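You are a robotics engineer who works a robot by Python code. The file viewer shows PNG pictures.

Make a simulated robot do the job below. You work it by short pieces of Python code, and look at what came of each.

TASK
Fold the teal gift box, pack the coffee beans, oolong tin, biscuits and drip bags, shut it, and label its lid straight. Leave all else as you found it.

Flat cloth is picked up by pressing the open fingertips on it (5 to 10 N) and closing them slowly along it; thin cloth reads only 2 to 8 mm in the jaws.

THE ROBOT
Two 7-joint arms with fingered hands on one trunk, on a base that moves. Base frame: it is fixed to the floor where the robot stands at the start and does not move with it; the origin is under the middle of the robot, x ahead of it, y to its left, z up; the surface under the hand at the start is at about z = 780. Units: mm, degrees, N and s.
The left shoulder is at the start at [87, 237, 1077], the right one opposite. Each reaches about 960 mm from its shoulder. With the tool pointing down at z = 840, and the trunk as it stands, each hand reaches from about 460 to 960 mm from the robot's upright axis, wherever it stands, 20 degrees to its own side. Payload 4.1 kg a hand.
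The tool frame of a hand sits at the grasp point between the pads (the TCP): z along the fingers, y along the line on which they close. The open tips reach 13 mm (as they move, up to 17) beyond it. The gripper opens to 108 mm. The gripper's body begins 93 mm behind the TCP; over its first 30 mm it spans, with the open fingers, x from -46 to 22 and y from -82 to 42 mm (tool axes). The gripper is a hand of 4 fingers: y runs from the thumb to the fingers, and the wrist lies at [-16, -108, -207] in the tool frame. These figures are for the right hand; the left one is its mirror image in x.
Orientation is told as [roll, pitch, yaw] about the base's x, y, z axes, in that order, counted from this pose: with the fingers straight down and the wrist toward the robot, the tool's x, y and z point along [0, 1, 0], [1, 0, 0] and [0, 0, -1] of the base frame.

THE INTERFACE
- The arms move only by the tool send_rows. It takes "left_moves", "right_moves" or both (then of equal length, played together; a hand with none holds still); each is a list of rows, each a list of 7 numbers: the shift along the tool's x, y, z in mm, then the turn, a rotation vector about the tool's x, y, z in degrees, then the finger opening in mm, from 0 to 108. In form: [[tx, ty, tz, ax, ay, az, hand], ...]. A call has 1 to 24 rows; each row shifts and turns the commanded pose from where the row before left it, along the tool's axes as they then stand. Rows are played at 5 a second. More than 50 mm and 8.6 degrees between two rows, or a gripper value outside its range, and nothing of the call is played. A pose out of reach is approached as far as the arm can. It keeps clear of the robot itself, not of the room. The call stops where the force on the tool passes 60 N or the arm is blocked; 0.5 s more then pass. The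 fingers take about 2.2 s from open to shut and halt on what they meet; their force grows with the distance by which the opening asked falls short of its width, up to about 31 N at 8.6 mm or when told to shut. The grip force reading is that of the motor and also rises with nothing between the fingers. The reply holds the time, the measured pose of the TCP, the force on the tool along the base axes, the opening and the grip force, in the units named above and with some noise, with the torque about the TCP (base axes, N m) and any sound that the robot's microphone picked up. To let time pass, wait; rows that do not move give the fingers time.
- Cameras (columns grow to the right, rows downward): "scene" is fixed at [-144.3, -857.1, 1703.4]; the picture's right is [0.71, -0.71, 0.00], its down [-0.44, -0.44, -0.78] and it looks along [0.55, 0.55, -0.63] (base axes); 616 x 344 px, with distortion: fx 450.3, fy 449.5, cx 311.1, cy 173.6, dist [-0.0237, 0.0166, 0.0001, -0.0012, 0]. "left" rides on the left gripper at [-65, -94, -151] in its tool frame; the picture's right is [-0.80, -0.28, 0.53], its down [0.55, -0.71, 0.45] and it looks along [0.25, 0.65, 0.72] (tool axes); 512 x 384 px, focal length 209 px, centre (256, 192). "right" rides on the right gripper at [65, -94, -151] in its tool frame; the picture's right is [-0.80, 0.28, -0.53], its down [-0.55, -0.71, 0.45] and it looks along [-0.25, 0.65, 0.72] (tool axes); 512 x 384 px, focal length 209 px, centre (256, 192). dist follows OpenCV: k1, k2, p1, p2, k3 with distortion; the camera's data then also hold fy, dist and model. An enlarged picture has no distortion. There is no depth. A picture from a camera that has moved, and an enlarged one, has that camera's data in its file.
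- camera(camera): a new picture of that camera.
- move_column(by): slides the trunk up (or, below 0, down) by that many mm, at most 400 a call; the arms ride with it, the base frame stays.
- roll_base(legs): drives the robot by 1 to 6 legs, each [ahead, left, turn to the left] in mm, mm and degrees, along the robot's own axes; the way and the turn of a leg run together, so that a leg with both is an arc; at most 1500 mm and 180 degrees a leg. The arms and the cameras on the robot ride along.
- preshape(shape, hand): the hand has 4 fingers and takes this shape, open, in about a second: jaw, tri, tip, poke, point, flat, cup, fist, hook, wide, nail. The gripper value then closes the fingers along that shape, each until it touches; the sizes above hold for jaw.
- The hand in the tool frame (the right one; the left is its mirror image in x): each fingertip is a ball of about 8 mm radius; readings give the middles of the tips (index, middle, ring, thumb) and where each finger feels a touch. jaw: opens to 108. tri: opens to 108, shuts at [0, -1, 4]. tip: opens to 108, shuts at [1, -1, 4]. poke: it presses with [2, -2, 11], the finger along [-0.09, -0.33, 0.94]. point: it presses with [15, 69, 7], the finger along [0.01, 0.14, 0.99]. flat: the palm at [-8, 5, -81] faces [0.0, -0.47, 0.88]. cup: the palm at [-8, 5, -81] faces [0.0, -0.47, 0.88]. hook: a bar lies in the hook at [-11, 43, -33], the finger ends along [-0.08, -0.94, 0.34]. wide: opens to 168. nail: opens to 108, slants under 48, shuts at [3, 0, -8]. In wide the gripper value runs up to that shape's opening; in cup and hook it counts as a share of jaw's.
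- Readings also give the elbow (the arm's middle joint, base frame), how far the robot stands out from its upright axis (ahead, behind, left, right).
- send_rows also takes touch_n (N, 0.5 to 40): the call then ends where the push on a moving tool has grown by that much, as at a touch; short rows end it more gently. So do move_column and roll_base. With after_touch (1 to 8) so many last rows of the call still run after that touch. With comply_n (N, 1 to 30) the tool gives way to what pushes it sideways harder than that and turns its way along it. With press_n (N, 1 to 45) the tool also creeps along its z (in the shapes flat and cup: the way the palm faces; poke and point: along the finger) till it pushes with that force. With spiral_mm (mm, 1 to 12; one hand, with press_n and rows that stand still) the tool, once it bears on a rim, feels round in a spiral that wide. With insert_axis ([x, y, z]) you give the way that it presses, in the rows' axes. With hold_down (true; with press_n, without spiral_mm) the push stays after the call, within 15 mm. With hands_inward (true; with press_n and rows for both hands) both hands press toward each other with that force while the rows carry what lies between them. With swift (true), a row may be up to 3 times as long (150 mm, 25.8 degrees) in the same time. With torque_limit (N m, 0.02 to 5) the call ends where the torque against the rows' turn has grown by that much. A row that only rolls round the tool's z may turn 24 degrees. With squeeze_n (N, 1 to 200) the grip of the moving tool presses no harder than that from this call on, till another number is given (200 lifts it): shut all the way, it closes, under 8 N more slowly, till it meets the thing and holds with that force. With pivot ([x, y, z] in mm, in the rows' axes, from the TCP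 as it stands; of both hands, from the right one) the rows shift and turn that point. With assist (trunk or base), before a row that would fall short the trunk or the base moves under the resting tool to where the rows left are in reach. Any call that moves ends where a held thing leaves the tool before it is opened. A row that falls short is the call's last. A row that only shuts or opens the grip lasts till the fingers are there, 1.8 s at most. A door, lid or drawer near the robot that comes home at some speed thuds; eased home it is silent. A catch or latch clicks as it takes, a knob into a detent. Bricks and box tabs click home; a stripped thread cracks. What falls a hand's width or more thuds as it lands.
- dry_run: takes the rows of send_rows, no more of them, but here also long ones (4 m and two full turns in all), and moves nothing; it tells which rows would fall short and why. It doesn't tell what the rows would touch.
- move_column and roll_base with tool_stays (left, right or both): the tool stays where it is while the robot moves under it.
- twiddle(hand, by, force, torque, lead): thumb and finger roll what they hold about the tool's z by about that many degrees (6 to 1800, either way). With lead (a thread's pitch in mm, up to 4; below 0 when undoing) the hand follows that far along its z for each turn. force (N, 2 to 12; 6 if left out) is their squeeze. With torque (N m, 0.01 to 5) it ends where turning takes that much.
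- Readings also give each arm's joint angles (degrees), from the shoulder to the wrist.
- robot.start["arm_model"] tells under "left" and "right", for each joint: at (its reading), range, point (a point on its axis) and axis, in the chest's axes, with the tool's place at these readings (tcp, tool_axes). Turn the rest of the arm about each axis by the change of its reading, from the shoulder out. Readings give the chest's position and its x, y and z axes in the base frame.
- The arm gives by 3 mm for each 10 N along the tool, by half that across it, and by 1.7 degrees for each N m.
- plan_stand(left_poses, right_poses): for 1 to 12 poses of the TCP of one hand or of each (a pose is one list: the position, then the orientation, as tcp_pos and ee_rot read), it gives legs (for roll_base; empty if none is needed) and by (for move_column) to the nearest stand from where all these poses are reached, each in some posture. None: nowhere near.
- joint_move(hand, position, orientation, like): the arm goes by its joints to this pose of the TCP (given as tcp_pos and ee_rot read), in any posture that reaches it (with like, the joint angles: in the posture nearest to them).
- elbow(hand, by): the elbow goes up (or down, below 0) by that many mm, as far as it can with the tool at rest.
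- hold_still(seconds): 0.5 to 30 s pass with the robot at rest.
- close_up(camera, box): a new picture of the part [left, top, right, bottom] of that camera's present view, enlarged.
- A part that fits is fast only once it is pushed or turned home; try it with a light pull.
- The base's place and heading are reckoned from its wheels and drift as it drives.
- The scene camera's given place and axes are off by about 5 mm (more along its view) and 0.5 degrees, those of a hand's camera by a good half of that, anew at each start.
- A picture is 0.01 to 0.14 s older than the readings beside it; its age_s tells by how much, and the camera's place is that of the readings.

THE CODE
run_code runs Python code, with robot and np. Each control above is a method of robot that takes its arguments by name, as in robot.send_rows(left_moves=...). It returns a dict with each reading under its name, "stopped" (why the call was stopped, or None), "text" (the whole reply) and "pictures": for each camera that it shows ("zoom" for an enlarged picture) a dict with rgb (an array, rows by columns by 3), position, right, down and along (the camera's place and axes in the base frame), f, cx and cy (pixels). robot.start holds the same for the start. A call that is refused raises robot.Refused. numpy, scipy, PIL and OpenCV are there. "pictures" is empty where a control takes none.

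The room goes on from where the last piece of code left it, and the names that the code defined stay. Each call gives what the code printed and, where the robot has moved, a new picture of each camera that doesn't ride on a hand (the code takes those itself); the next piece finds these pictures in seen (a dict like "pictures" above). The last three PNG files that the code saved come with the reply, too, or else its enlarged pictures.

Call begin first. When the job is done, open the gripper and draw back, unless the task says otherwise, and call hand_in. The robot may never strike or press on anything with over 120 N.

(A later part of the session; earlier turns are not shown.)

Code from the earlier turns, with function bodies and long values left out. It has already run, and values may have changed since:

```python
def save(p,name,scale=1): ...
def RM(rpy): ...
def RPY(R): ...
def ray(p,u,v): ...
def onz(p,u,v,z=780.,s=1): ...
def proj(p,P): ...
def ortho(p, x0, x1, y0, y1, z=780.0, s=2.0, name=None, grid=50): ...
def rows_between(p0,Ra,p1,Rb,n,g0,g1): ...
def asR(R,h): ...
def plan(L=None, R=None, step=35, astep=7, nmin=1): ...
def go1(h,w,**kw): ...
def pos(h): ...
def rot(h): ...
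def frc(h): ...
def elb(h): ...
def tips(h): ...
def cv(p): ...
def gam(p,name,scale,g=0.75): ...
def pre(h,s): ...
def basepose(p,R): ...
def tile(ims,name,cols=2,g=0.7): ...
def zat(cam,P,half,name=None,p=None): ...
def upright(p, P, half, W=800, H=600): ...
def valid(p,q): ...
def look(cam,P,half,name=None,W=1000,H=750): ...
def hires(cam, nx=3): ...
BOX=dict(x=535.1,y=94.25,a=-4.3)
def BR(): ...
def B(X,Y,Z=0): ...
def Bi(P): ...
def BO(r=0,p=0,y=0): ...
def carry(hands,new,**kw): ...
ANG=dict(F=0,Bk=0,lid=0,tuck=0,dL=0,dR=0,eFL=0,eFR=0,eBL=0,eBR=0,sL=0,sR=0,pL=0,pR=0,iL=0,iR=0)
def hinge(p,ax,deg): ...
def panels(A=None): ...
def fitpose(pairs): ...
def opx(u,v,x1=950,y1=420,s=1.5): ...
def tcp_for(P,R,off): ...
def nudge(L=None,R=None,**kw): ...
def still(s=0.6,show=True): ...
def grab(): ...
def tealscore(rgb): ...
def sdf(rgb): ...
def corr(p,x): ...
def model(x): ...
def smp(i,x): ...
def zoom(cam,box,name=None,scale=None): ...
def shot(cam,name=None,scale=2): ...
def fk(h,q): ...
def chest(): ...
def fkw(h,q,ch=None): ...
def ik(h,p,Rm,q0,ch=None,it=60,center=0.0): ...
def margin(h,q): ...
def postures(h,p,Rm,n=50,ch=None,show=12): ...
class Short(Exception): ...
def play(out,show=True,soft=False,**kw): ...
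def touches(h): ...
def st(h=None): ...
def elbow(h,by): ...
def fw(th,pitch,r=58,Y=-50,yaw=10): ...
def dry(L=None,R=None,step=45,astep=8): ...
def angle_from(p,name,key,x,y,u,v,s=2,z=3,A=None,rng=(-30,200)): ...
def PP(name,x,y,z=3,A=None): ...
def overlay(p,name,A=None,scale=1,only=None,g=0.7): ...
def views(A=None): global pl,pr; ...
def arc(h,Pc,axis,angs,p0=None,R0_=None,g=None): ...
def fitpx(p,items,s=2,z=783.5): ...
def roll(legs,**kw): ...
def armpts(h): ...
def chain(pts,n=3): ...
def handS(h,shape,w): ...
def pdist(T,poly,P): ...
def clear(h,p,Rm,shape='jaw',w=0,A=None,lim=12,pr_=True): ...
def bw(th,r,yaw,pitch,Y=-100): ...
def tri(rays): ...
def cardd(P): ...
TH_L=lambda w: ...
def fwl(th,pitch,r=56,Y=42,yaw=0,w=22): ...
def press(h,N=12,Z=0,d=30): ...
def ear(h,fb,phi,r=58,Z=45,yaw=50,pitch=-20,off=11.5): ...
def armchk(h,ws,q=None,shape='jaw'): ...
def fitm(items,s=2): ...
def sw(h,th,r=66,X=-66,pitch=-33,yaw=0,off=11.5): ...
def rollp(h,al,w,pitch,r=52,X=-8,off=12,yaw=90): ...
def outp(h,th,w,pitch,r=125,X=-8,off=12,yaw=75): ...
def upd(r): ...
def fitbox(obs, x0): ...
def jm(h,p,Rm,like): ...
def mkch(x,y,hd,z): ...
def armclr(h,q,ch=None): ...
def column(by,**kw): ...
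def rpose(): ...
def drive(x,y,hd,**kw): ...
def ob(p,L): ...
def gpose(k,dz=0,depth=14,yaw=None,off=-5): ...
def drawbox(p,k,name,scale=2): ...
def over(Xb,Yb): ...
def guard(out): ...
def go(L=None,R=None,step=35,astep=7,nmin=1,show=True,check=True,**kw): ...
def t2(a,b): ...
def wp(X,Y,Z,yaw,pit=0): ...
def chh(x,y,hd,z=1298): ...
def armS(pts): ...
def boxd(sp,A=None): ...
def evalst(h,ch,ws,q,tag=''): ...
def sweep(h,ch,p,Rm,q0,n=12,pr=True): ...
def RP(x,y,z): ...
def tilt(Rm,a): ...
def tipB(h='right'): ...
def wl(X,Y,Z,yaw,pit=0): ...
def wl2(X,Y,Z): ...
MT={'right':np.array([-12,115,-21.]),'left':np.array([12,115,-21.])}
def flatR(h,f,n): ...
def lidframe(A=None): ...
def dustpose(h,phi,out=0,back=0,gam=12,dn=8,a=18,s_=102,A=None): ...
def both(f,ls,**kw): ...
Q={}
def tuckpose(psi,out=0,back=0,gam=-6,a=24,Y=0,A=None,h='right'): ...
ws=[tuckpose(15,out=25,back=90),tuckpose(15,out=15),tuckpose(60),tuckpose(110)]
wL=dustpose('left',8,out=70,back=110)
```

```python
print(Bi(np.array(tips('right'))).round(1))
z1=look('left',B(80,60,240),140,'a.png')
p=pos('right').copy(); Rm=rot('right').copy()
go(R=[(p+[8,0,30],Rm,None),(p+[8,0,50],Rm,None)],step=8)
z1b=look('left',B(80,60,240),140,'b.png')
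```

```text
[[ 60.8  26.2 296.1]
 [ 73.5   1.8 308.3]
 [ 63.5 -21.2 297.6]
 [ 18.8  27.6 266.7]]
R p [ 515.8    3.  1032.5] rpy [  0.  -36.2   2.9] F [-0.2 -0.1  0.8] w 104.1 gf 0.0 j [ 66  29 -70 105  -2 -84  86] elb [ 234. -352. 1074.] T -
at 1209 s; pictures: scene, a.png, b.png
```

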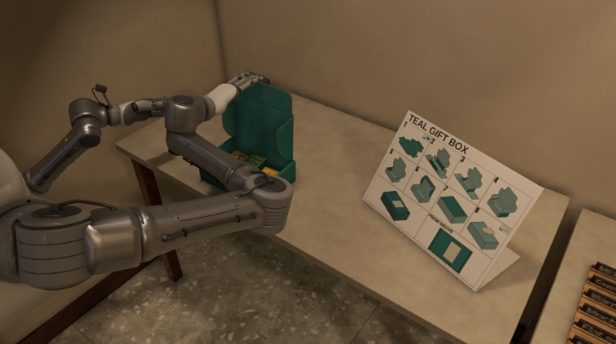

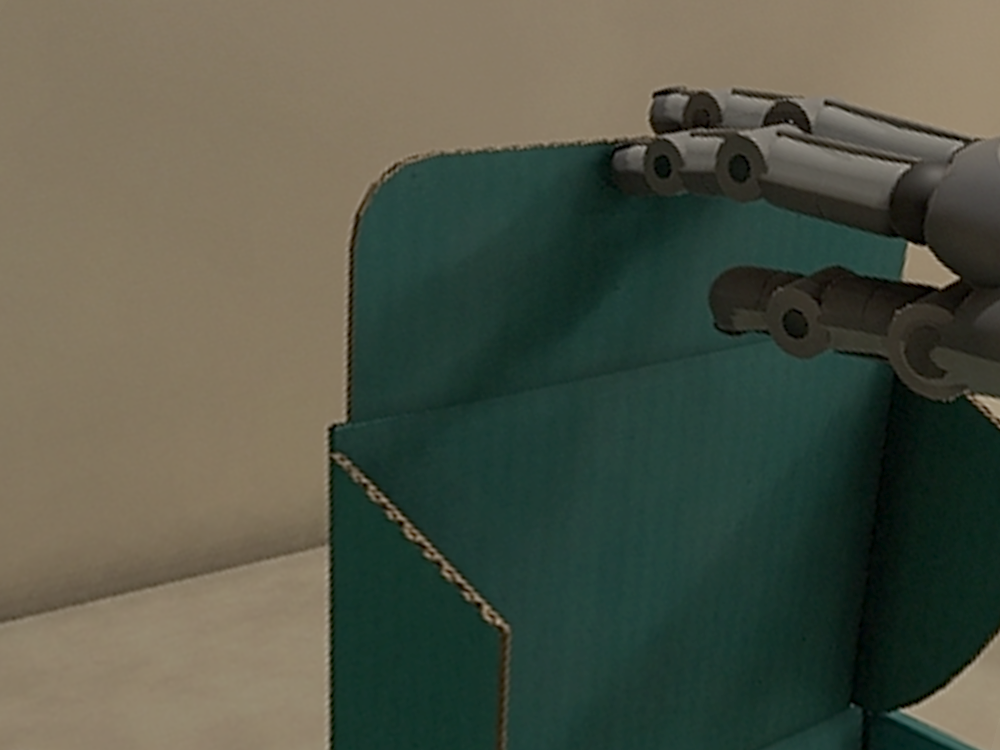

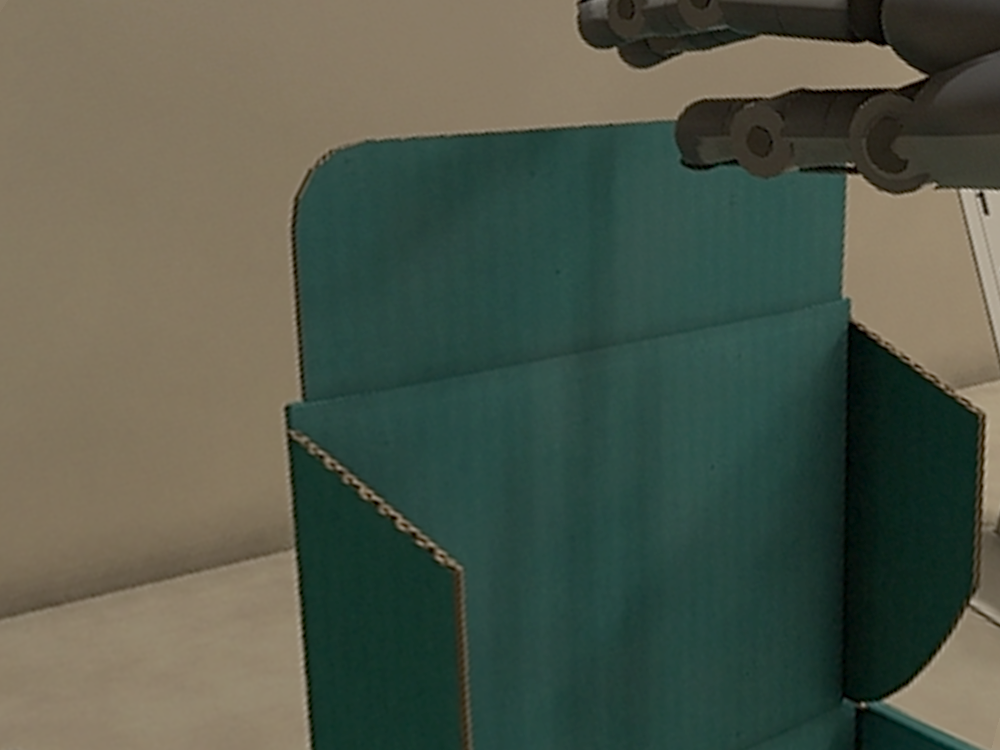

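```python
go(R=[(pos('right')+[-40,0,15],rot('right'),None)],show=False)
z1=look('left',B(70,0,190),200,'a.png')
z2=look('right',B(70,40,190),200,'b.png')
```

```text
at 1210 s; pictures: scene, a.png, b.png
```

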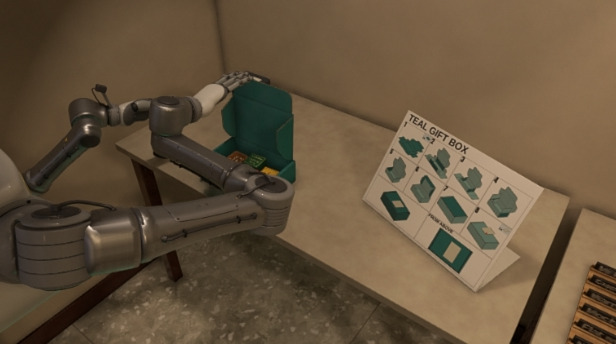

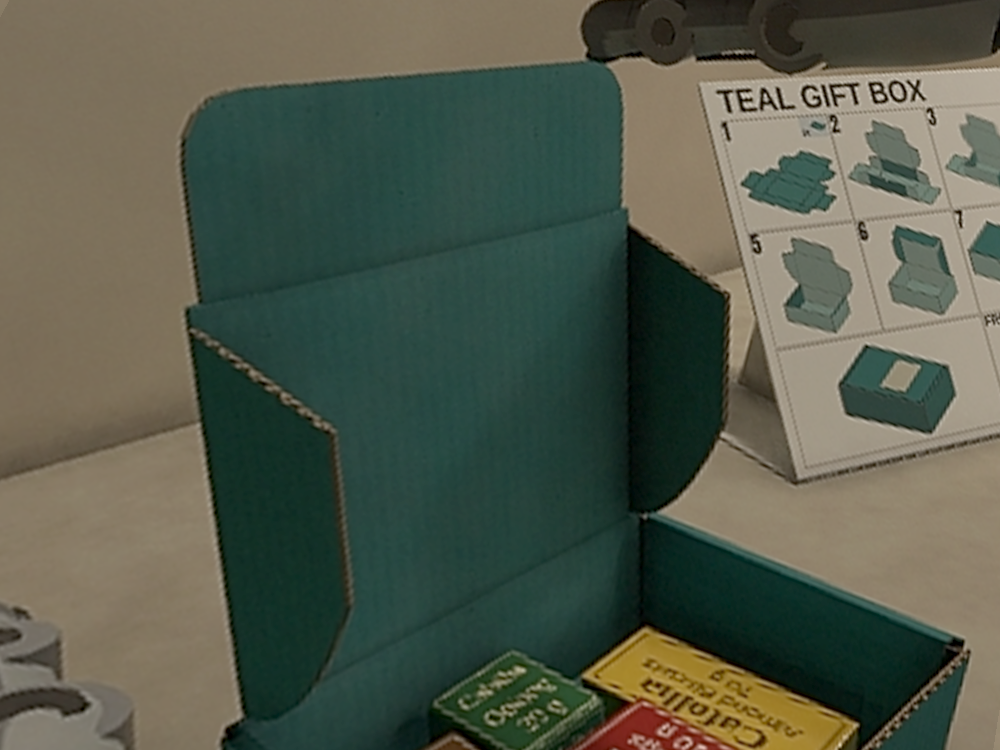

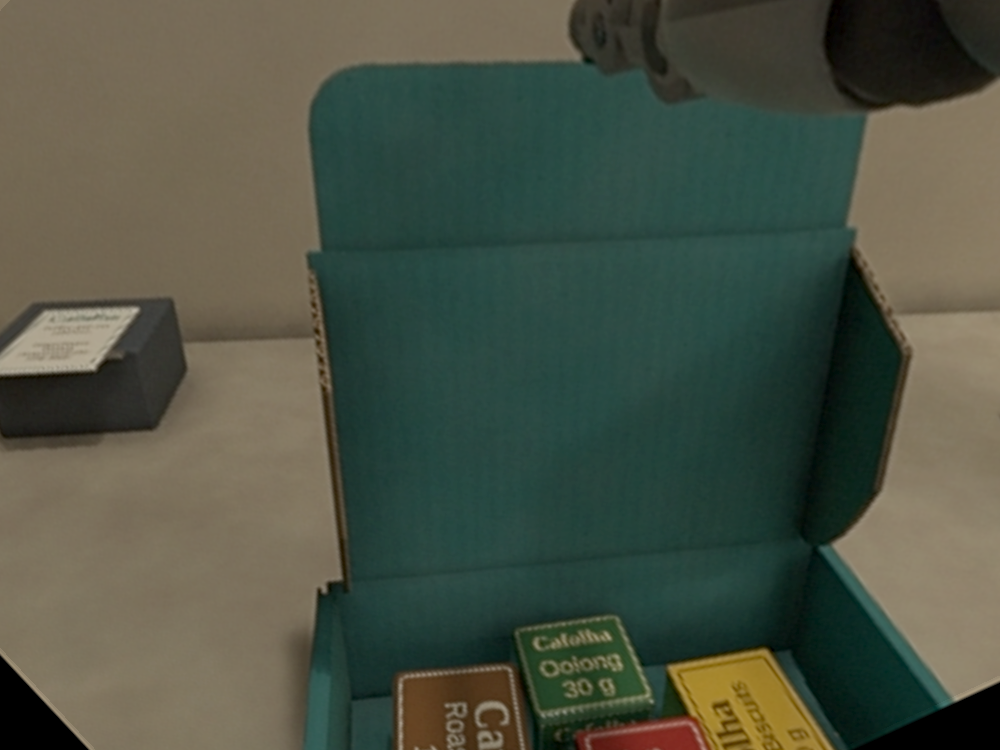

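```python
for n,a,b in [('lidL',(186,307),(308,254)),('lidR',(627,208),(855,227)),('hingeR',(643,515),(815,547)),('hingeL',(245,722),(340,585)),('dLtip',(333,433),(326,391)),('dRtip',(726,295),(909,352)),('tuckL',(205,100),(327,76))]:
    P,e=t2(a,b); Q[n]=Bi(P); print(n,Bi(P).round(1),e)
# tuck top edge: line through both planes
def plane(p,a,b):
    o,d1=ray(p,*a); _,d2=ray(p,*b); n=np.cross(d1,d2); return n/np.linalg.norm(n),o
for Y in (85,0):
    out=[]
    for p,(u,v) in ((z1,(240,88)),):
        pass
o,d=ray(z1,183,150); ob_=Bi(o); db=BR().T@d; print('tuck left side pt',(ob_+db*(Q['lidL'][1]-5.5-ob_[1])/db[1]).round(1))
o,d=ray(z1,199,300); ob_=Bi(o); db=BR().T@d; print('tuck left root',(ob_+db*(Q['lidL'][1]-5.5-ob_[1])/db[1]).round(1))
```

```text
lidL [105.6 113.3 233.2] [1.3, 1.3]
lidR [ 105.9 -122.1  234.1] [0.9, 0.9]
hingeR [  87.8 -125.5   71.7] [2.4, 2.4]
hingeL [ 90.5 114.9  72.5] [1.5, 1.5]
dLtip [ 36.7 104.9 206.4] [0.5, 0.5]
dRtip [  40.6 -113.4  205.4] [1.0, 1.0]
tuckL [105.7  99.1 300.4] [1.0, 1.0]
tuck left side pt [107.4 107.8 286.1]
tuck left root [106.9 107.8 235.5]
at 1210 s; pictures: none, as the robot has not moved
```

```python
BOX.update(x=511.8,y=-14.4); ANG.update(lid=-6.5,tuck=7)
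def suppose(hgt,lid,gap=0,up=12,yaw=-12):
    o,e,y,u=lidframe({'lid':lid}); P=o+e*hgt-u*(9.5+gap)+y*0
    a=np.radians(yaw+BOX['a']); f=np.array([np.cos(a)*np.cos(np.radians(up)),np.sin(a)*np.cos(np.radians(up)),np.sin(np.radians(up))])
    Rm=flatR('left',f,[0,0,-1]); return (tcp_for(P,Rm,MT['left']),Rm,None)
def tp(psi,lid,a,out=0,back=0,gam=30): return tuckpose(psi,out=out,back=back,gam=gam-lid*0,a=a,A={'lid':lid})
wA=[suppose(138,7,gap=120),suppose(138,7)]
wB=[tp(7,-6.5,32,out=30,back=0,gam=35),tp(7,-6.5,32,out=0,gam=35),tp(14,7,32,gam=25),tp(60,7,20,gam=25),tp(105,7,20,gam=25)]
armchk('left',wA,shape='flat'); armchk('right',wB,shape='flat')
for w in wA: clear('left',w[0],w[1],'flat',0,{**ANG,'lid':7,'tuck':70},lim=20)
def hh(wl_,wr_,sl='flat',sr='flat',w1=0,w2=0):
    a=np.vstack(list(handS('left',sl,w1).values())); b=np.vstack(list(handS('right',sr,w2).values()))
    A_=wl_[0]+a[:,:3]@wl_[1].T; B_=wr_[0]+b[:,:3]@wr_[1].T
    return (np.linalg.norm(A_[:,None]-B_[None],axis=2)-a[:,3][:,None]-b[:,3][None]).min().round()
print([hh(wA[1],w) for w in wB], hh(suppose(110,7),wB[-1]), hh(suppose(110,7),wB[-2]))
```

```text
q [ 16  16 -52 106 -55 -52  73] e0.000 mg 38 card 420 tbl - lwall 274 bwall 578 elb [-10. 294. 829.]
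   q [ 28  15 -46  89 -49 -44  77] e0.000 mg 38 card 373 tbl 112 lwall 290 bwall 459 elb [ 72. 278. 864.]
   q [ 82  24 -54  83  52 -93  64] e0.000 mg 22 card 380 tbl 370 lwall 560 bwall 380 elb [ 263. -287. 1176.]
   q [ 79  24 -55  85  50 -92  65] e0.000 mg 23 card 373 tbl 366 lwall 560 bwall 384 elb [ 261. -292. 1157.]
   q [ 68  30 -65 108  19 -90  81] e0.000 mg 25 card 392 tbl 324 lwall 565 bwall 442 elb [ 238. -346. 1091.]
   q [ 64  30 -68 116  14 -95  85] e0.000 mg 20 card 400 tbl - lwall 567 bwall 492 elb [ 225. -356. 1063.]
   q [ 61  29 -71 115  10 -93  87] e0.000 mg 22 card 391 tbl - lwall 567 bwall 500 elb [ 215. -360. 1041.]
  clr l 
  clr l idx/lid:18 mid/lid:0 mid/tuck:16 ring/lid:5
[np.float64(106.0), np.float64(77.0), np.float64(66.0), np.float64(41.0), np.float64(5.0)] 32.0 69.0
at 1210 s; pictures: none, as the robot has not moved
```

```python
go(R=[tp(7,-6.5,32,out=45,back=50,gam=35)],show=False)
go(L=[wA[0]],show=False)
go(L=[wA[1]],R=[tp(7,-6.5,32,out=20,gam=35)],step=20)
go(R=[tp(7,-6.5,32,out=1,gam=35),tp(10,0,32,gam=30),tp(16,7,32,gam=25)],step=5)
go(R=[tp(28,7,30,gam=25),tp(40,7,27,gam=25),tp(50,7,24,gam=25),tp(60,7,22,gam=25)],step=4); st('left')
views({**ANG,'tuck':60,'lid':7})
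```

```text
L p [515.7 -13.9 893.1] rpy [  0.1 -50.5  -9.4] F [-0.3  0.5 -0.1] w 0.2 gf 0.0 j [ 28  15 -46  91 -48 -45  77] elb [ 71. 278. 862.] T -
R p [ 533.7   -1.4 1075.5] rpy [-0.2  4.   2.5] F [-0.1 -0.2 -0.5] w 104.1 gf 0.0 j [ 80  23 -52  85  48 -96  63] elb [ 262. -287. 1160.] T -
R p [ 485.6   -4.  1020.6] rpy [  0.  -19.9   3. ] F [1.5 0.2 2.6] w 104.1 gf 0.0 j [ 66  28 -63 109  17 -91  79] elb [ 237. -344. 1078.] T  [[12.5, 90.3, -31.7], -, [-34.7, 89.5, -31.6], -]
R p [438.7  -6.3 986.5] rpy [  0.3 -19.6   2.8] F [ 2.3 -0.   3.3] w 104.1 gf 0.1 j [ 62  29 -66 116  12 -96  83] elb [ 222. -355. 1051.] T  [[13.4, 97.2, -25.9], -, [-35.4, 97.2, -26.0], -]
L p [513.5 -13.3 894.9] rpy [  0.3 -51.5  -9.4] F [-5.1  0.2  0.2] w 0.2 gf 0.1 j [ 28  16 -46  90 -50 -45  79] elb [ 74. 282. 864.] T  [-, [16.1, 122.5, -20.1], -, -]
at 1225 s; pictures: scene, a.png, b.png
```

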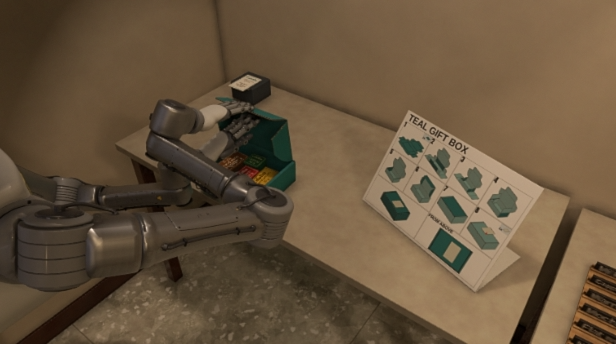

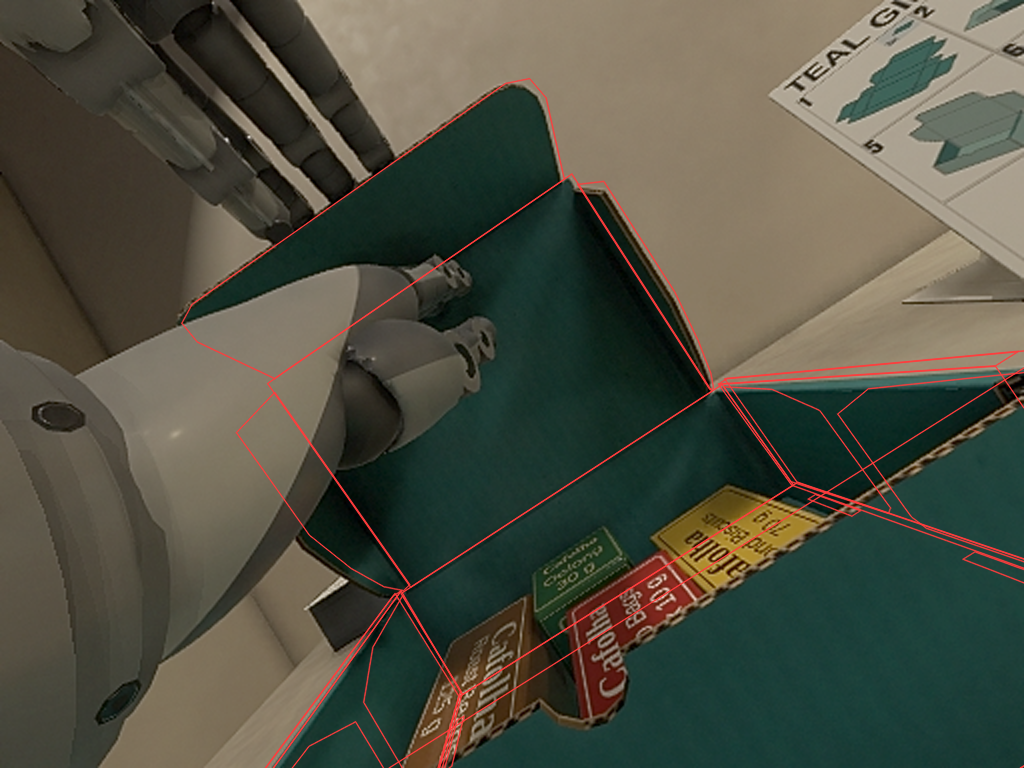

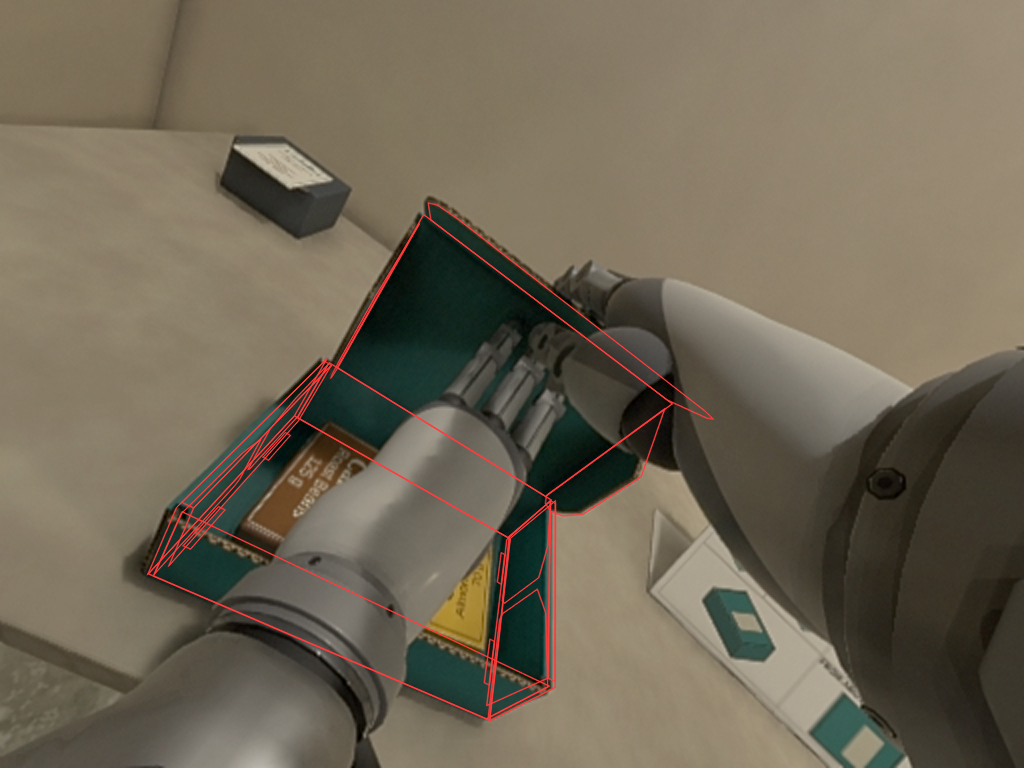

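```python
wA2=suppose(112,7,up=6,gap=1)
clear('left',wA2[0],wA2[1],'flat',0,{**ANG,'lid':7,'tuck':108},lim=30); print(hh(wA2,tp(110,7,22,gam=25)))
go(L=[suppose(125,7,up=9,gap=1),wA2],R=[tp(68,7,22,gam=25),tp(78,7,22,gam=25)],step=6,show=False)
go(R=[tp(88,7,22,gam=25),tp(99,7,22,gam=25),tp(110,7,22,gam=25)],step=6); st('left')
pl=shot('left'); overlay(pl,'a.png',{**ANG,'tuck':108,'lid':7},2)
go(R=[tp(90,7,22,gam=25),tp(70,5,22,gam=25),tp(60,0,22,out=25,gam=25)],step=12,show=False)
go(L=[suppose(112,7,up=6,gap=110)],R=[tp(60,0,22,out=50,back=60,gam=25)],show=False)
still(1,False)
pr=shot('right'); overlay(pr,'b.png',{**ANG,'tuck':75,'lid':0},2)
pl=shot('left'); overlay(pl,'c.png',{**ANG,'tuck':75,'lid':0},2)
```

```text
clr l idx/lid:19 idx/tuck:19 mid/lid:1 mid/tuck:18 ring/lid:6 ring/tuck:19
16.0
R p [433.6  -5.8 946.2] rpy [  0.  -19.5   2.7] F [ 0.6 -1.1  3.6] w 104.1 gf 0.1 j [ 59  28 -70 115   8 -94  85] elb [ 211. -356. 1027.] T  [[13.5, 102.0, -18.2], [-11.8, 117.1, -18.1], -, -]
L p [506.8 -14.3 871.1] rpy [  0.1 -43.9  -9.5] F [-1.2 -0.6  0.3] w 0.2 gf 0.0 j [ 28  16 -48  92 -39 -49  71] elb [ 74. 283. 868.] T  [-, [17.2, 121.0, -18.4], -, -]
at 1234 s; pictures: scene, a.png, b.png, c.png
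```

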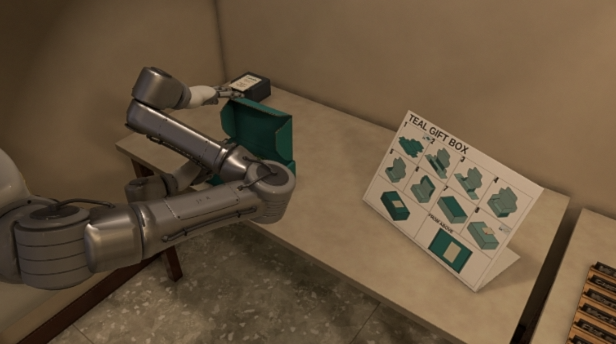

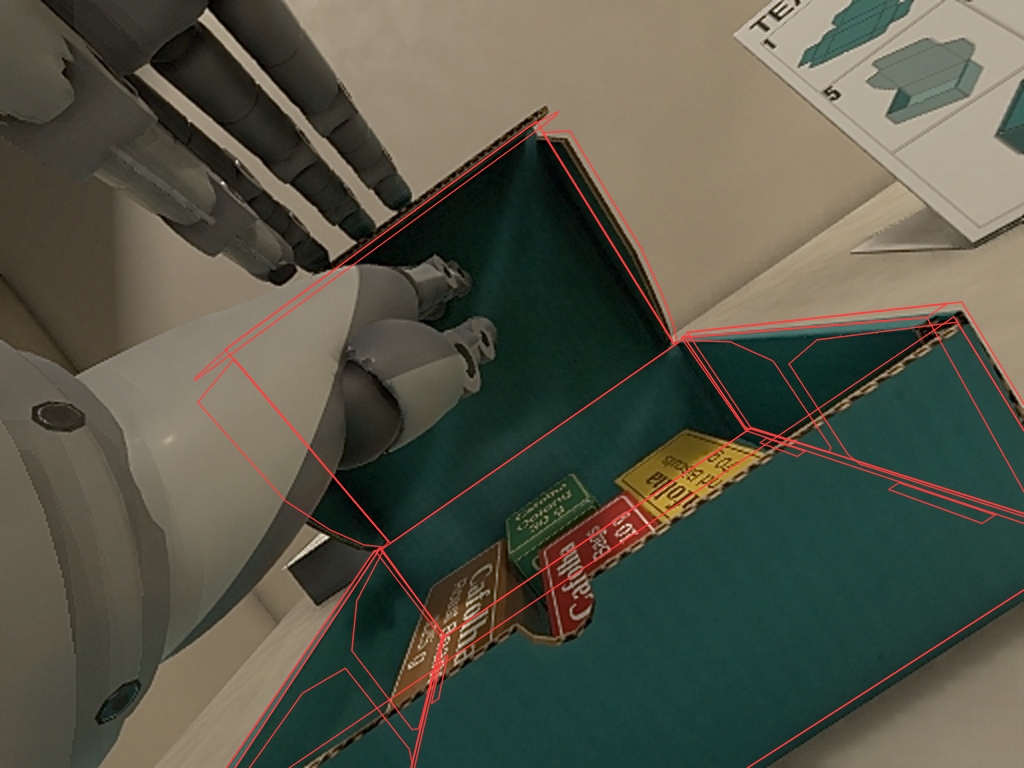

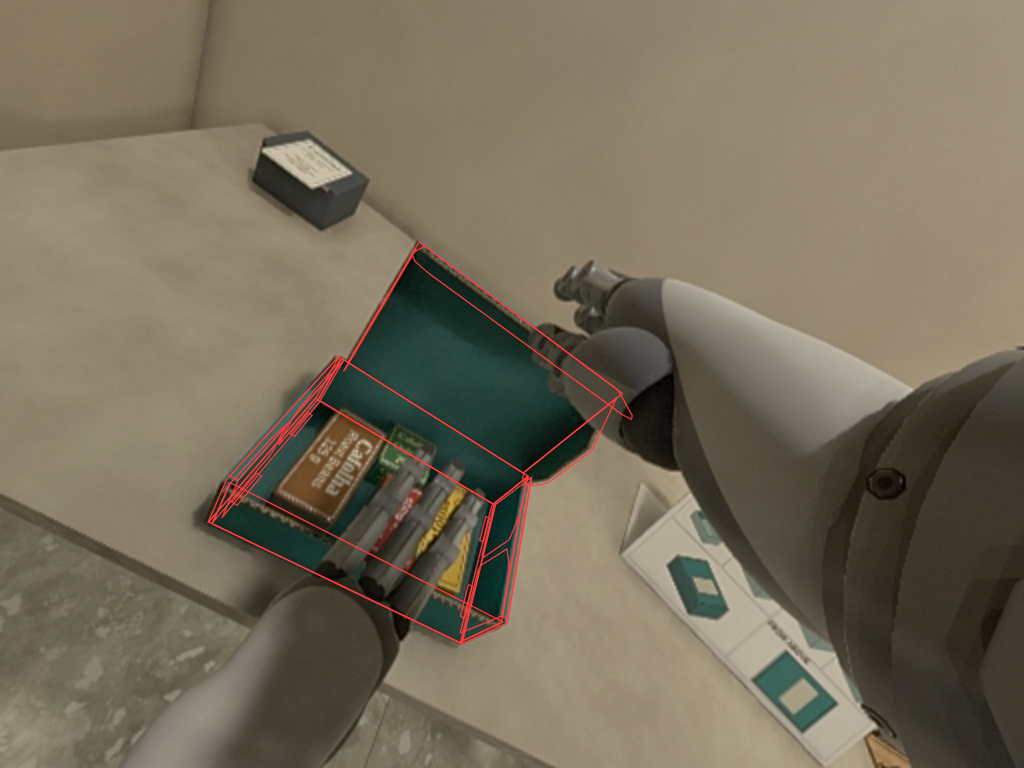

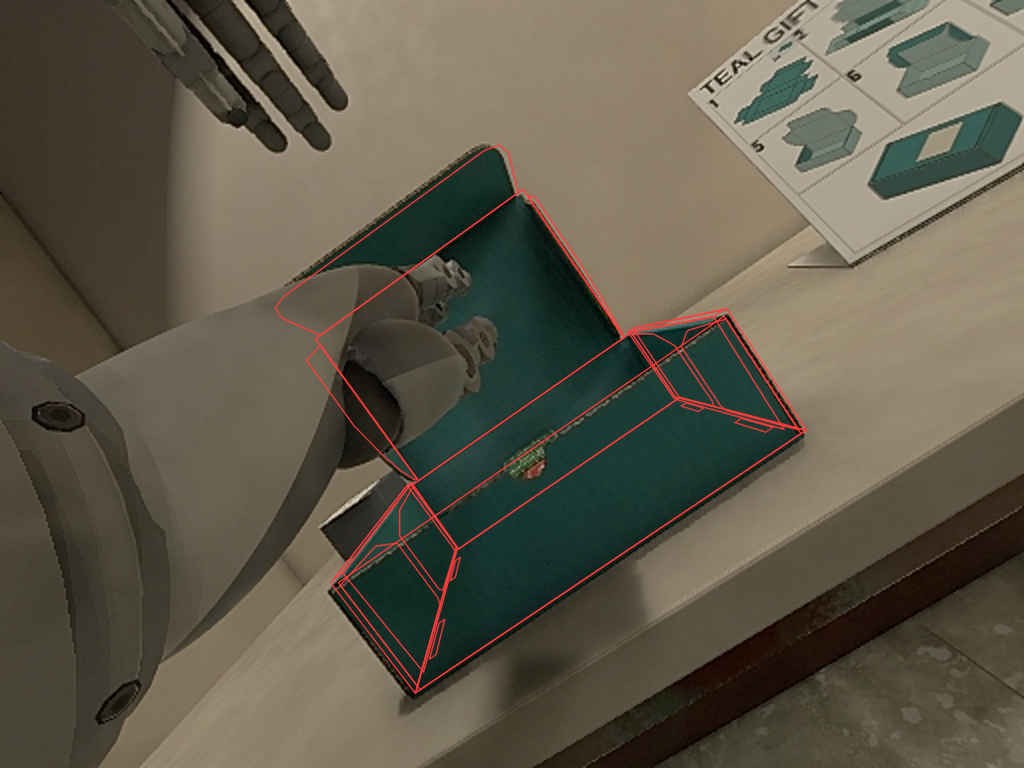

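```python
ANG.update(lid=0,tuck=72)
def corner(L,psi,s=42,r=20,Y=35,tout=0,fout=0,yaw=0):
    o,e,y,u=lidframe({'lid':L}); C=o+159*e+y*Y; ps=np.radians(psi)
    t=np.cos(ps)*e-np.sin(ps)*u; n=np.sin(ps)*e+np.cos(ps)*u
    T=C+s*t+(9.5+tout)*n; Fc=C-r*e+(9.5+fout)*u
    d=Fc-T; w=np.linalg.norm(d)-17; ya=d/np.linalg.norm(d); Rm=np.c_[y,ya,np.cross(y,ya)]
    return ((T+Fc)/2-Rm@[-3,0,3.5],Rm,float(np.clip(w,0,108)))
def backstop(dz=0,dx=0,Y=45):
    Rm=tilt(BO(0,0,-98),10); ix=np.array([-9,57.5,4.]); th=np.array([6.5,-57.5,2.5])
    p=tcp_for(B(95+dx,Y-58,48+dz),Rm,ix); return (p,Rm,100)
w=backstop(); print(Bi(w[0]+w[1]@[-9,57.5,4]),Bi(w[0]+w[1]@[6.5,-57.5,2.5]))
clear('left',w[0],w[1],'jaw',100,ANG,lim=20)
for L,psi in ((0,72),(20,85),(40,98),(60,104),(70,104)):
    w=corner(L,psi); print(L,psi,Bi(w[0]).round(),'w',round(w[2]),'theta',np.degrees(np.arctan2(w[1][0,2],-w[1][2,2])).round(),'hh',hh(backstop(),w,'jaw','jaw',100,w[2])); clear('right',w[0],w[1],'jaw',w[2],{**ANG,'lid':L,'tuck':psi},lim=10)
for stx in [(-70,-25,0,1184),(-110,0,-12,1184),(-70,-25,0,1290)]:
    ch=chh(*stx); print(stx)
    evalst('left',ch,[backstop(150)[:2],backstop()[:2]],np.array([45,40,-50,70,80,-70,-50.]),'L')
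    evalst('right',ch,[corner(L,psi)[:2] for L,psi in ((0,72),(20,85),(40,98),(60,104),(70,104))],np.array([82,24,-54,83,52,-93,64.]),'R')
```

```text
[ 95. -13.  48.] [126.38  98.72  46.79]
  clr l idx/Bk:1 idx/lid:5 mid/Bk:19 palm/lid:15 cam/lid:12 cam/dL:10
0 72 [ 77.  38. 240.] w 46 theta -43.0 hh 30.0
  clr r idx/lid:-1 mid/lid:-1 ring/lid:2 thb/tuck:-2
20 85 [ 20.  38. 223.] w 43 theta -14.0 hh 65.0
  clr r idx/lid:-1 mid/lid:-1 ring/lid:1 thb/tuck:-2
40 98 [-24.  38. 188.] w 40 theta 15.0 hh 101.0
  clr r idx/lid:-1 mid/lid:-1 ring/lid:1 thb/tuck:-3
60 104 [-54.  38. 144.] w 39 theta 39.0 hh 126.0
  clr r idx/lid:-1 mid/lid:-1 ring/lid:1 thb/tuck:-3
70 104 [-63.  38. 119.] w 39 theta 49.0 hh 137.0
  clr r idx/lid:-1 mid/lid:-1 ring/lid:1 thb/tuck:-3
(-70, -25, 0, 1184)
    L [ 71  29 -41  66 100 -91 -44] e0.000 mg 24 card 469 box 94 elb [ 383.  294. 1123.]
    L [ 63  23 -45  57  94 -83 -56] e0.000 mg 32 card 439 box 12 elb [ 368.  270. 1056.]
    R [  85   12  -51   58   78 -108   57] e0.000 mg 7 card 361 box 107 elb [ 397. -209. 1175.]
    R [  74   24  -57  105   57 -104   82] e0.000 mg 11 card 316 box 93 elb [ 390. -307. 1120.]
    R [  68   27  -76  126   20 -106   98] e0.000 mg 9 card 304 box 124 elb [ 374. -332. 1078.]
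    R [  64   23  -99  123  -16 -112  108] e0.000 mg 3 card 301 box 130 elb [ 359. -320. 1034.]
    R [  62   20 -107  116  -29 -114  112] e0.000 mg 1 card 303 box 111 elb [ 350. -309. 1014.]
(-110, 0, -12, 1184)
    L [ 66  40 -37  69 100 -90 -43] e0.000 mg 25 card 469 box 94 elb [ 388.  302. 1121.]
    L [ 58  34 -41  60  95 -82 -54] e0.000 mg 33 card 439 box 15 elb [ 373.  281. 1054.]
    R [105 -15 -67   3  90 -96  24] e0.119 mg 1 card 402 box 114 elb [ 290. -122. 1228.]
    R [151 -23 -64   2 103 -89 -44] e2.082 mg 0 card 781 box 466 elb [ 108.   58. 1378.]
    R [ 162  -23  -95    2   81  -91 -172] e3.412 mg 0 card 809 box 516 elb [  58.   76. 1395.]
    R [ 107  -23  -99    2   79  -69 -172] e2.691 mg 0 card 511 box 179 elb [ 237.  -17. 1221.]
    R [ 122  -15 -147  117   27  -96 -172] e0.069 mg 0 card 496 box 128 elb [ 255.  -60. 1287.]
(-70, -25, 0, 1290)
    L [ 65  25 -44  61  95 -86 -52] e0.000 mg 29 card 469 box 94 elb [ 372.  282. 1179.]
    L [ 64  12 -46  31  93 -78 -74] e0.000 mg 29 card 439 box 8 elb [ 365.  201. 1145.]
    R [  77   10  -56   57   73 -100   54] e0.000 mg 15 card 379 box 127 elb [ 389. -209. 1223.]
    R [ 65  23 -64 103  47 -96  81] e0.000 mg 19 card 350 box 93 elb [ 370. -313. 1164.]
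    R [ 57  24 -83 117   6 -98  97] e0.000 mg 17 card 346 box 124 elb [ 340. -338. 1112.]
    R [  51   21 -101  109  -28 -101  109] e0.000 mg 14 card 354 box 147 elb [ 309. -330. 1064.]
    R [  49   19 -107  100  -39 -103  115] e0.000 mg 12 card 361 box 128 elb [ 295. -319. 1044.]
at 1234 s; pictures: none, as the robot has not moved
```

```python
def backstop(dz=0,dx=0,Y=45):
    Rm=tilt(BO(0,0,-83),12); ix=np.array([-9,57.5,4.])
    p=tcp_for(B(95+dx,Y-58,48+dz),Rm,ix); return (p,Rm,100)
w=backstop(); print(Bi(w[0]+w[1]@[-9,57.5,4]),Bi(w[0]+w[1]@[6.5,-57.5,2.5]))
clear('left',w[0],w[1],'jaw',100,{**ANG,'lid':30},lim=25)
wl_=[((370,140,900),(0,-40,-20),None),((440,200,960),(0,-10,-55),None)]
armchk('left',wl_,shape='flat')
go(L=wl_,R=[((440,-20,1080),(0,-5,3),None)])
pre('left','jaw'); pre('right','jaw')
column(90)
drive(-70,-25,-0.5); st()
```

```text
[ 95. -13.  48.] [ 96.34 103.03  46.24]
  clr l idx/Bk:1 idx/lid:7 mid/Bk:19 thb/Bk:-4 thb/lid:-2 thb/dL:1 thb/eBL:3 thb/sL:5 thb/pL:6 thb/iL:4
   q [ 12  47 -43 126 -22 -42  66] e0.000 mg 18 card 548 tbl - lwall 89 bwall 588 elb [-40. 479. 921.]
   q [ 86  75 -98 113  98 -20  -5] e0.000 mg 31 card 527 tbl 282 lwall 58 bwall 506 elb [ 113.  510. 1277.]
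Traceback (most recent call last):
  File "code188", line 8, in <module>
    go(L=wl_,R=[((440,-20,1080),(0,-5,3),None)])
    ~~^^^^^^^^^^^^^^^^^^^^^^^^^^^^^^^^^^^^^^^^^^
  File "code97", line 21, in go
    out=plan(L,R,step,astep,nmin)
  File "code4", line 22, in plan
    w=list(W[h][k])+[None,None]
           ~~~~^^^
IndexError: list index out of range
at 1234 s; pictures: none, as the robot has not moved
```

```python
def backstop(dz=0,dx=0,Y=45):
    Rm=tilt(BO(0,0,-84.5),17); ix=np.array([-9,57.5,4.])
    p=tcp_for(B(95+dx,Y-58,48+dz),Rm,ix); return (p,Rm,100)
w=backstop(); clear('left',w[0],w[1],'jaw',100,{**ANG,'lid':30},lim=25)
go(R=[((440,-20,1080),(0,-5,3),None)])
wl_=[((380,100,900),(0,-25,-10),None),((450,170,940),(0,0,-25),None),((460,170,960),(0,0,-60),None)]
armchk('left',wl_,shape='flat')
go(L=wl_)
pre('left','jaw'); pre('right','jaw')
```

```text
clr l idx/Bk:1 idx/lid:9 mid/Bk:19 thb/Bk:1 thb/lid:4 thb/dL:7 thb/eBL:6 thb/sL:9 thb/pL:12 thb/iL:9
R p [ 443.   -19.2 1079.7] rpy [-0.1 -5.1  2.9] F [-0.2 -0.8  0.1] w 104.1 gf 0.0 j [  75   32  -55  114   43 -102   79] elb [ 250. -353. 1145.] T -
   q [ 21  32 -44 129  -8 -76  52] e0.000 mg 15 card 498 tbl - lwall 176 bwall 556 elb [ 29. 392. 884.]
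   q [ 42  46 -34 115  47 -81  32] e0.000 mg 29 card 508 tbl 278 lwall 122 bwall 471 elb [ 128.  446. 1014.]
   q [ 49  49 -33 104  78 -75  -9] e0.000 mg 40 card 480 tbl 298 lwall 115 bwall 489 elb [ 148.  453. 1059.]
L p [459.2 170.3 960. ] rpy [  0.   -0.2 -60.1] F [-0.3  0.5  0.5] w 0.2 gf 0.1 j [ 48  49 -31 105  77 -77  -8] elb [ 148.  453. 1054.] T  [-, -, [30.7, 113.7, -26.2], -]
left jaw w 105.5 [[-9.2, 65.5, 2.0], [10.3, 63.0, 4.2], [27.7, 69.7, -2.6], [7.0, -58.3, 2.2]]
right jaw w 105.2 [[7.8, 61.5, 3.8], [-9.4, 67.1, 5.1], [-28.5, 64.7, -1.3], [-6.9, -56.5, 2.7]]
at 1241 s; pictures: scene
```

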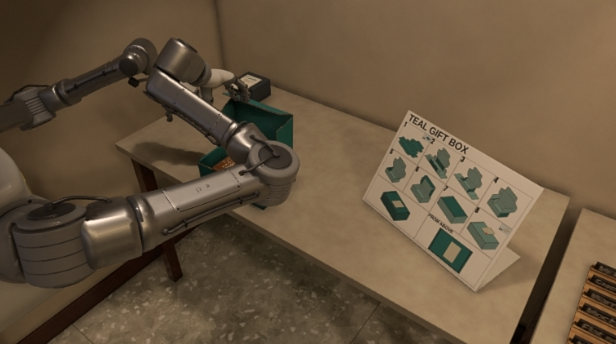

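```python
go(L=[((470,215,960),(0,0,-65),100)])
column(90)
drive(-70,-25,-0.5); st()
go(L=[((560,240,1020),(0,0,-85),100)],R=[((480,0,1120),(0,0,3),60)])
views(ANG)
```

```text
L p [471.8 215.1 960.7] rpy [  0.   -0.2 -64.8] F [-0.4 -0.2  0. ] w 102.8 gf 0.1 j [ 49  51 -29  99  84 -78 -20] elb [ 141.  465. 1065.] T -
chest [-203.  -21. 1276.] None
robot [-73. -25.] -0.2 [746.0, 289.0, 577.0, 394.0] None
L p [ 608.4  212.9 1049.5] rpy [ -0.1   0.  -64.6] F [-0.8  0.5  0.2] w 101.5 gf 0.0 j [ 49  52 -30  99  84 -77 -20] elb [ 276.  465. 1161.] T -
R p [ 578.3  -20.9 1169.1] rpy [-0.2 -5.1  2.9] F [ 0.4 -0.8 -0.5] w 105.7 gf 0.1 j [  75   32  -56  114   43 -102   79] elb [ 387. -356. 1235.] T -
L p [ 561.   239.9 1020.5] rpy [  0.    0.2 -85.3] F [-0.2 -0.4 -0.3] w 101.5 gf 0.1 j [ 44  54 -28  99  96 -83 -43] elb [ 253.  485. 1153.] T -
R p [ 480.9    0.3 1119.6] rpy [-0.2 -0.1  2.8] F [-0.  -0.3 -0.3] w 60.9 gf 0.0 j [  81   35  -70  128   51 -101  100] elb [ 388. -359. 1277.] T -
at 1248 s; pictures: scene, a.png, b.png
```

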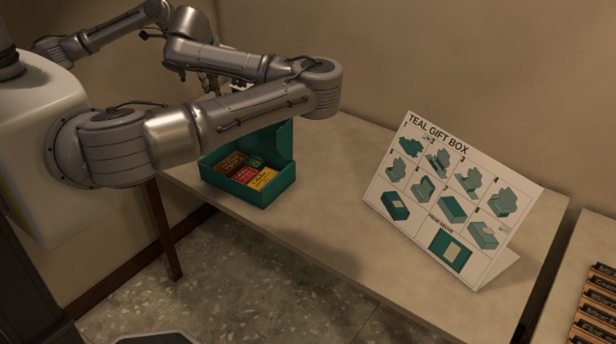

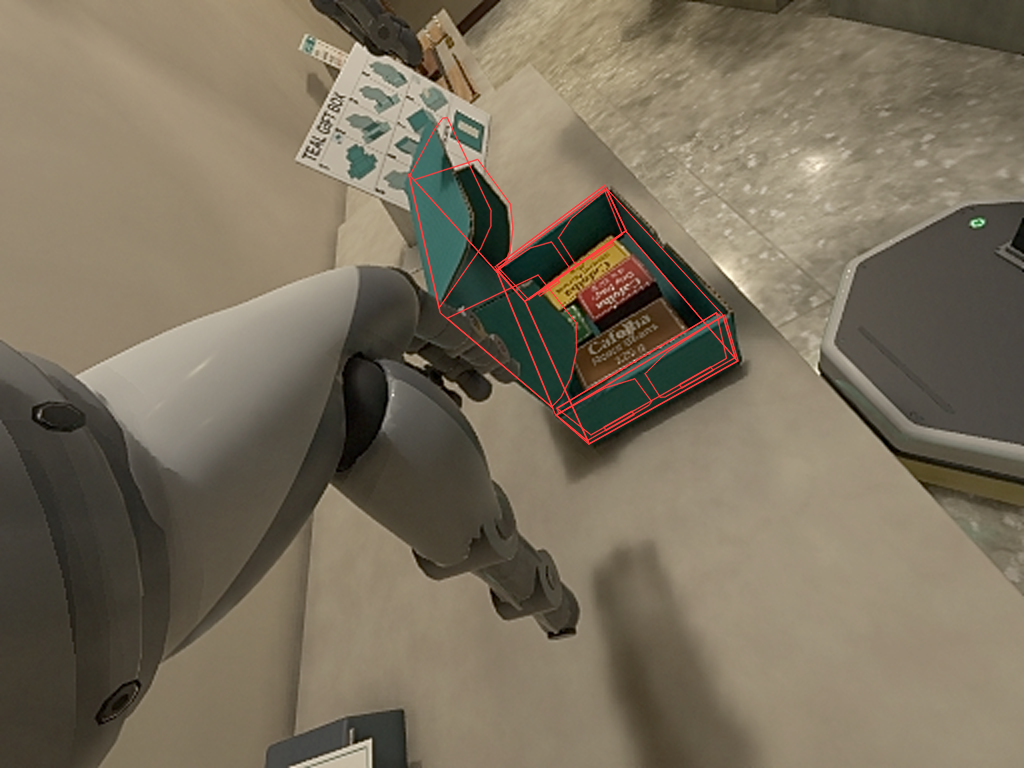

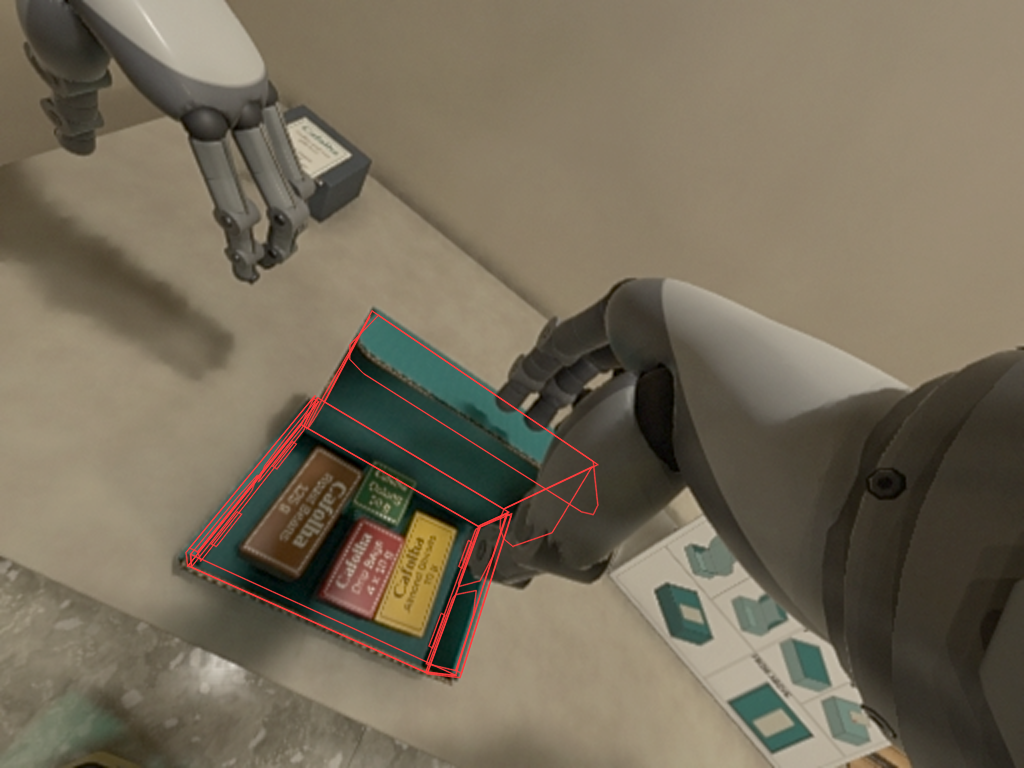

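```python
z1=look('left',B(10,30,130),230,'a.png')
z2=look('right',B(10,20,130),220,'b.png')
```

```text
at 1248 s; pictures: a.png, b.png
```

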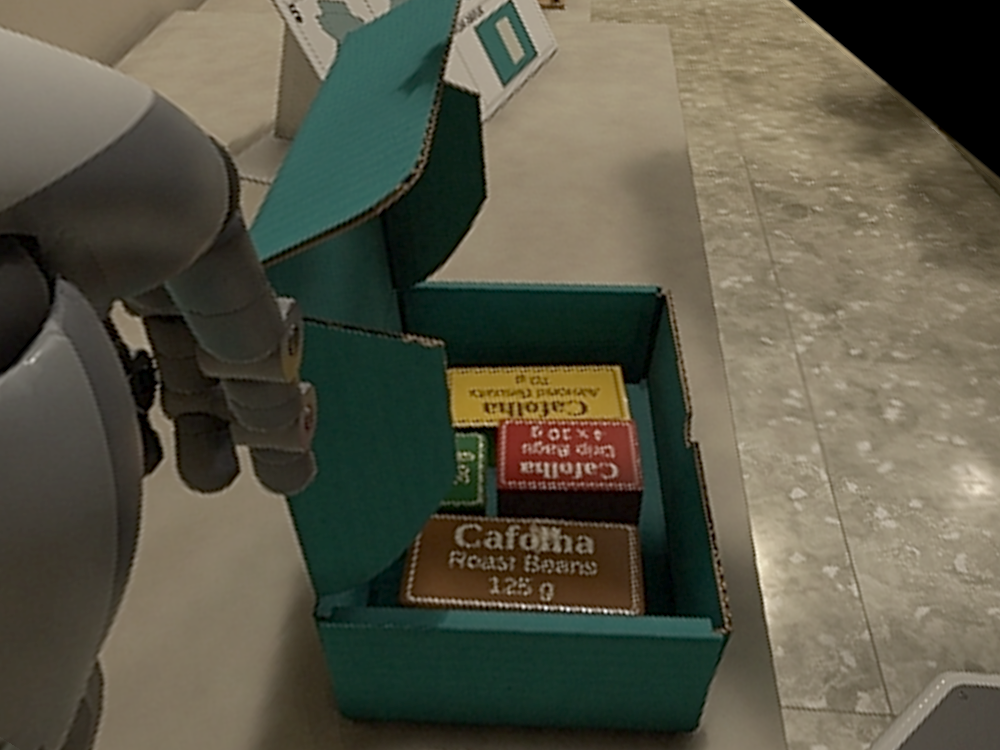

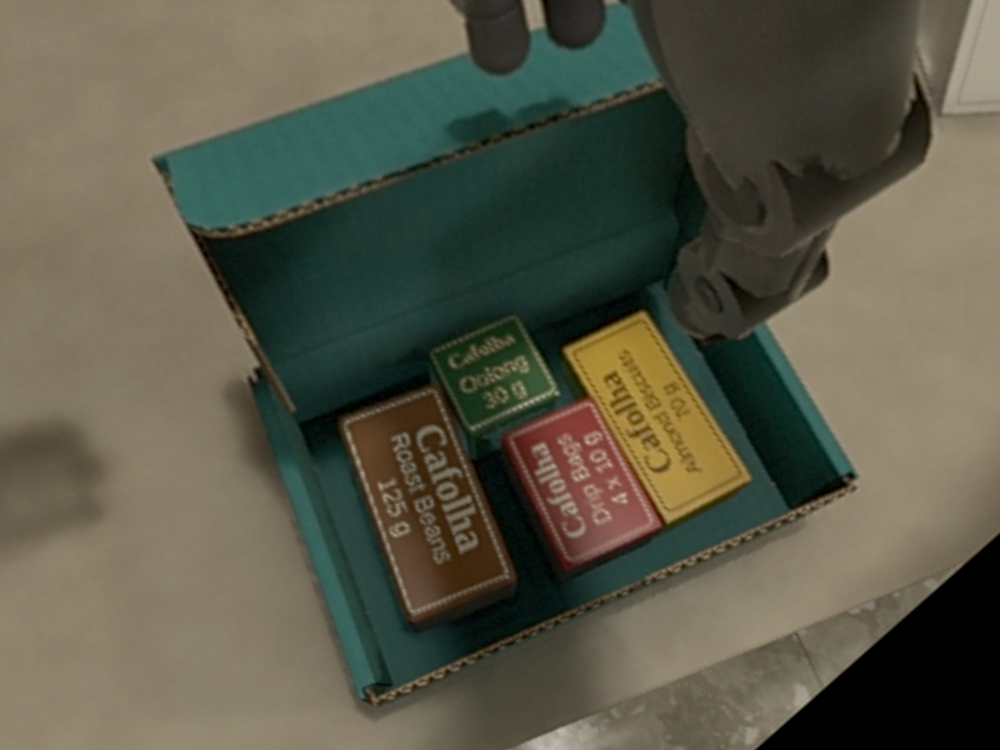

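```python
for n,a,b in [('frontL',(729,632),(372,703)),('frontR',(666,293),(856,487)),('wallLB',(316,618),(249,376)),('tuckrootL',(262,265),(167,165)),('tuckcorner',(408,183),(205,236)),('dLtip',(444,345),(251,343)),('beanFL',(645,617),(414,628))]:
    P,e=t2(a,b); Q[n]=Bi(P); print(n,Bi(P).round(1),e)
print([Bi(onz(z1,u,v,780.5)).round(1) for u,v in [(343,717),(701,731)]])
```

```text
frontL [-90.2 124.   73. ] [0.3, 0.3]
frontR [ -88.5 -126.3   70.3] [0.8, 0.8]
wallLB [ 81.3 127.7  75.6] [1.3, 1.3]
tuckrootL [ 81.4 112.  241.5] [1.0, 1.0]
tuckcorner [ 33.6 105.  266.3] [0.4, 0.4]
dLtip [ 25.3 108.5 208.5] [0.2, 0.2]
beanFL [-61.8  96.3  41. ] [1.3, 1.3]
[array([ 79.3, 129.5,   0.5]), array([-88.2, 128.5,   0.5])]
at 1248 s; pictures: none, as the robot has not moved
```

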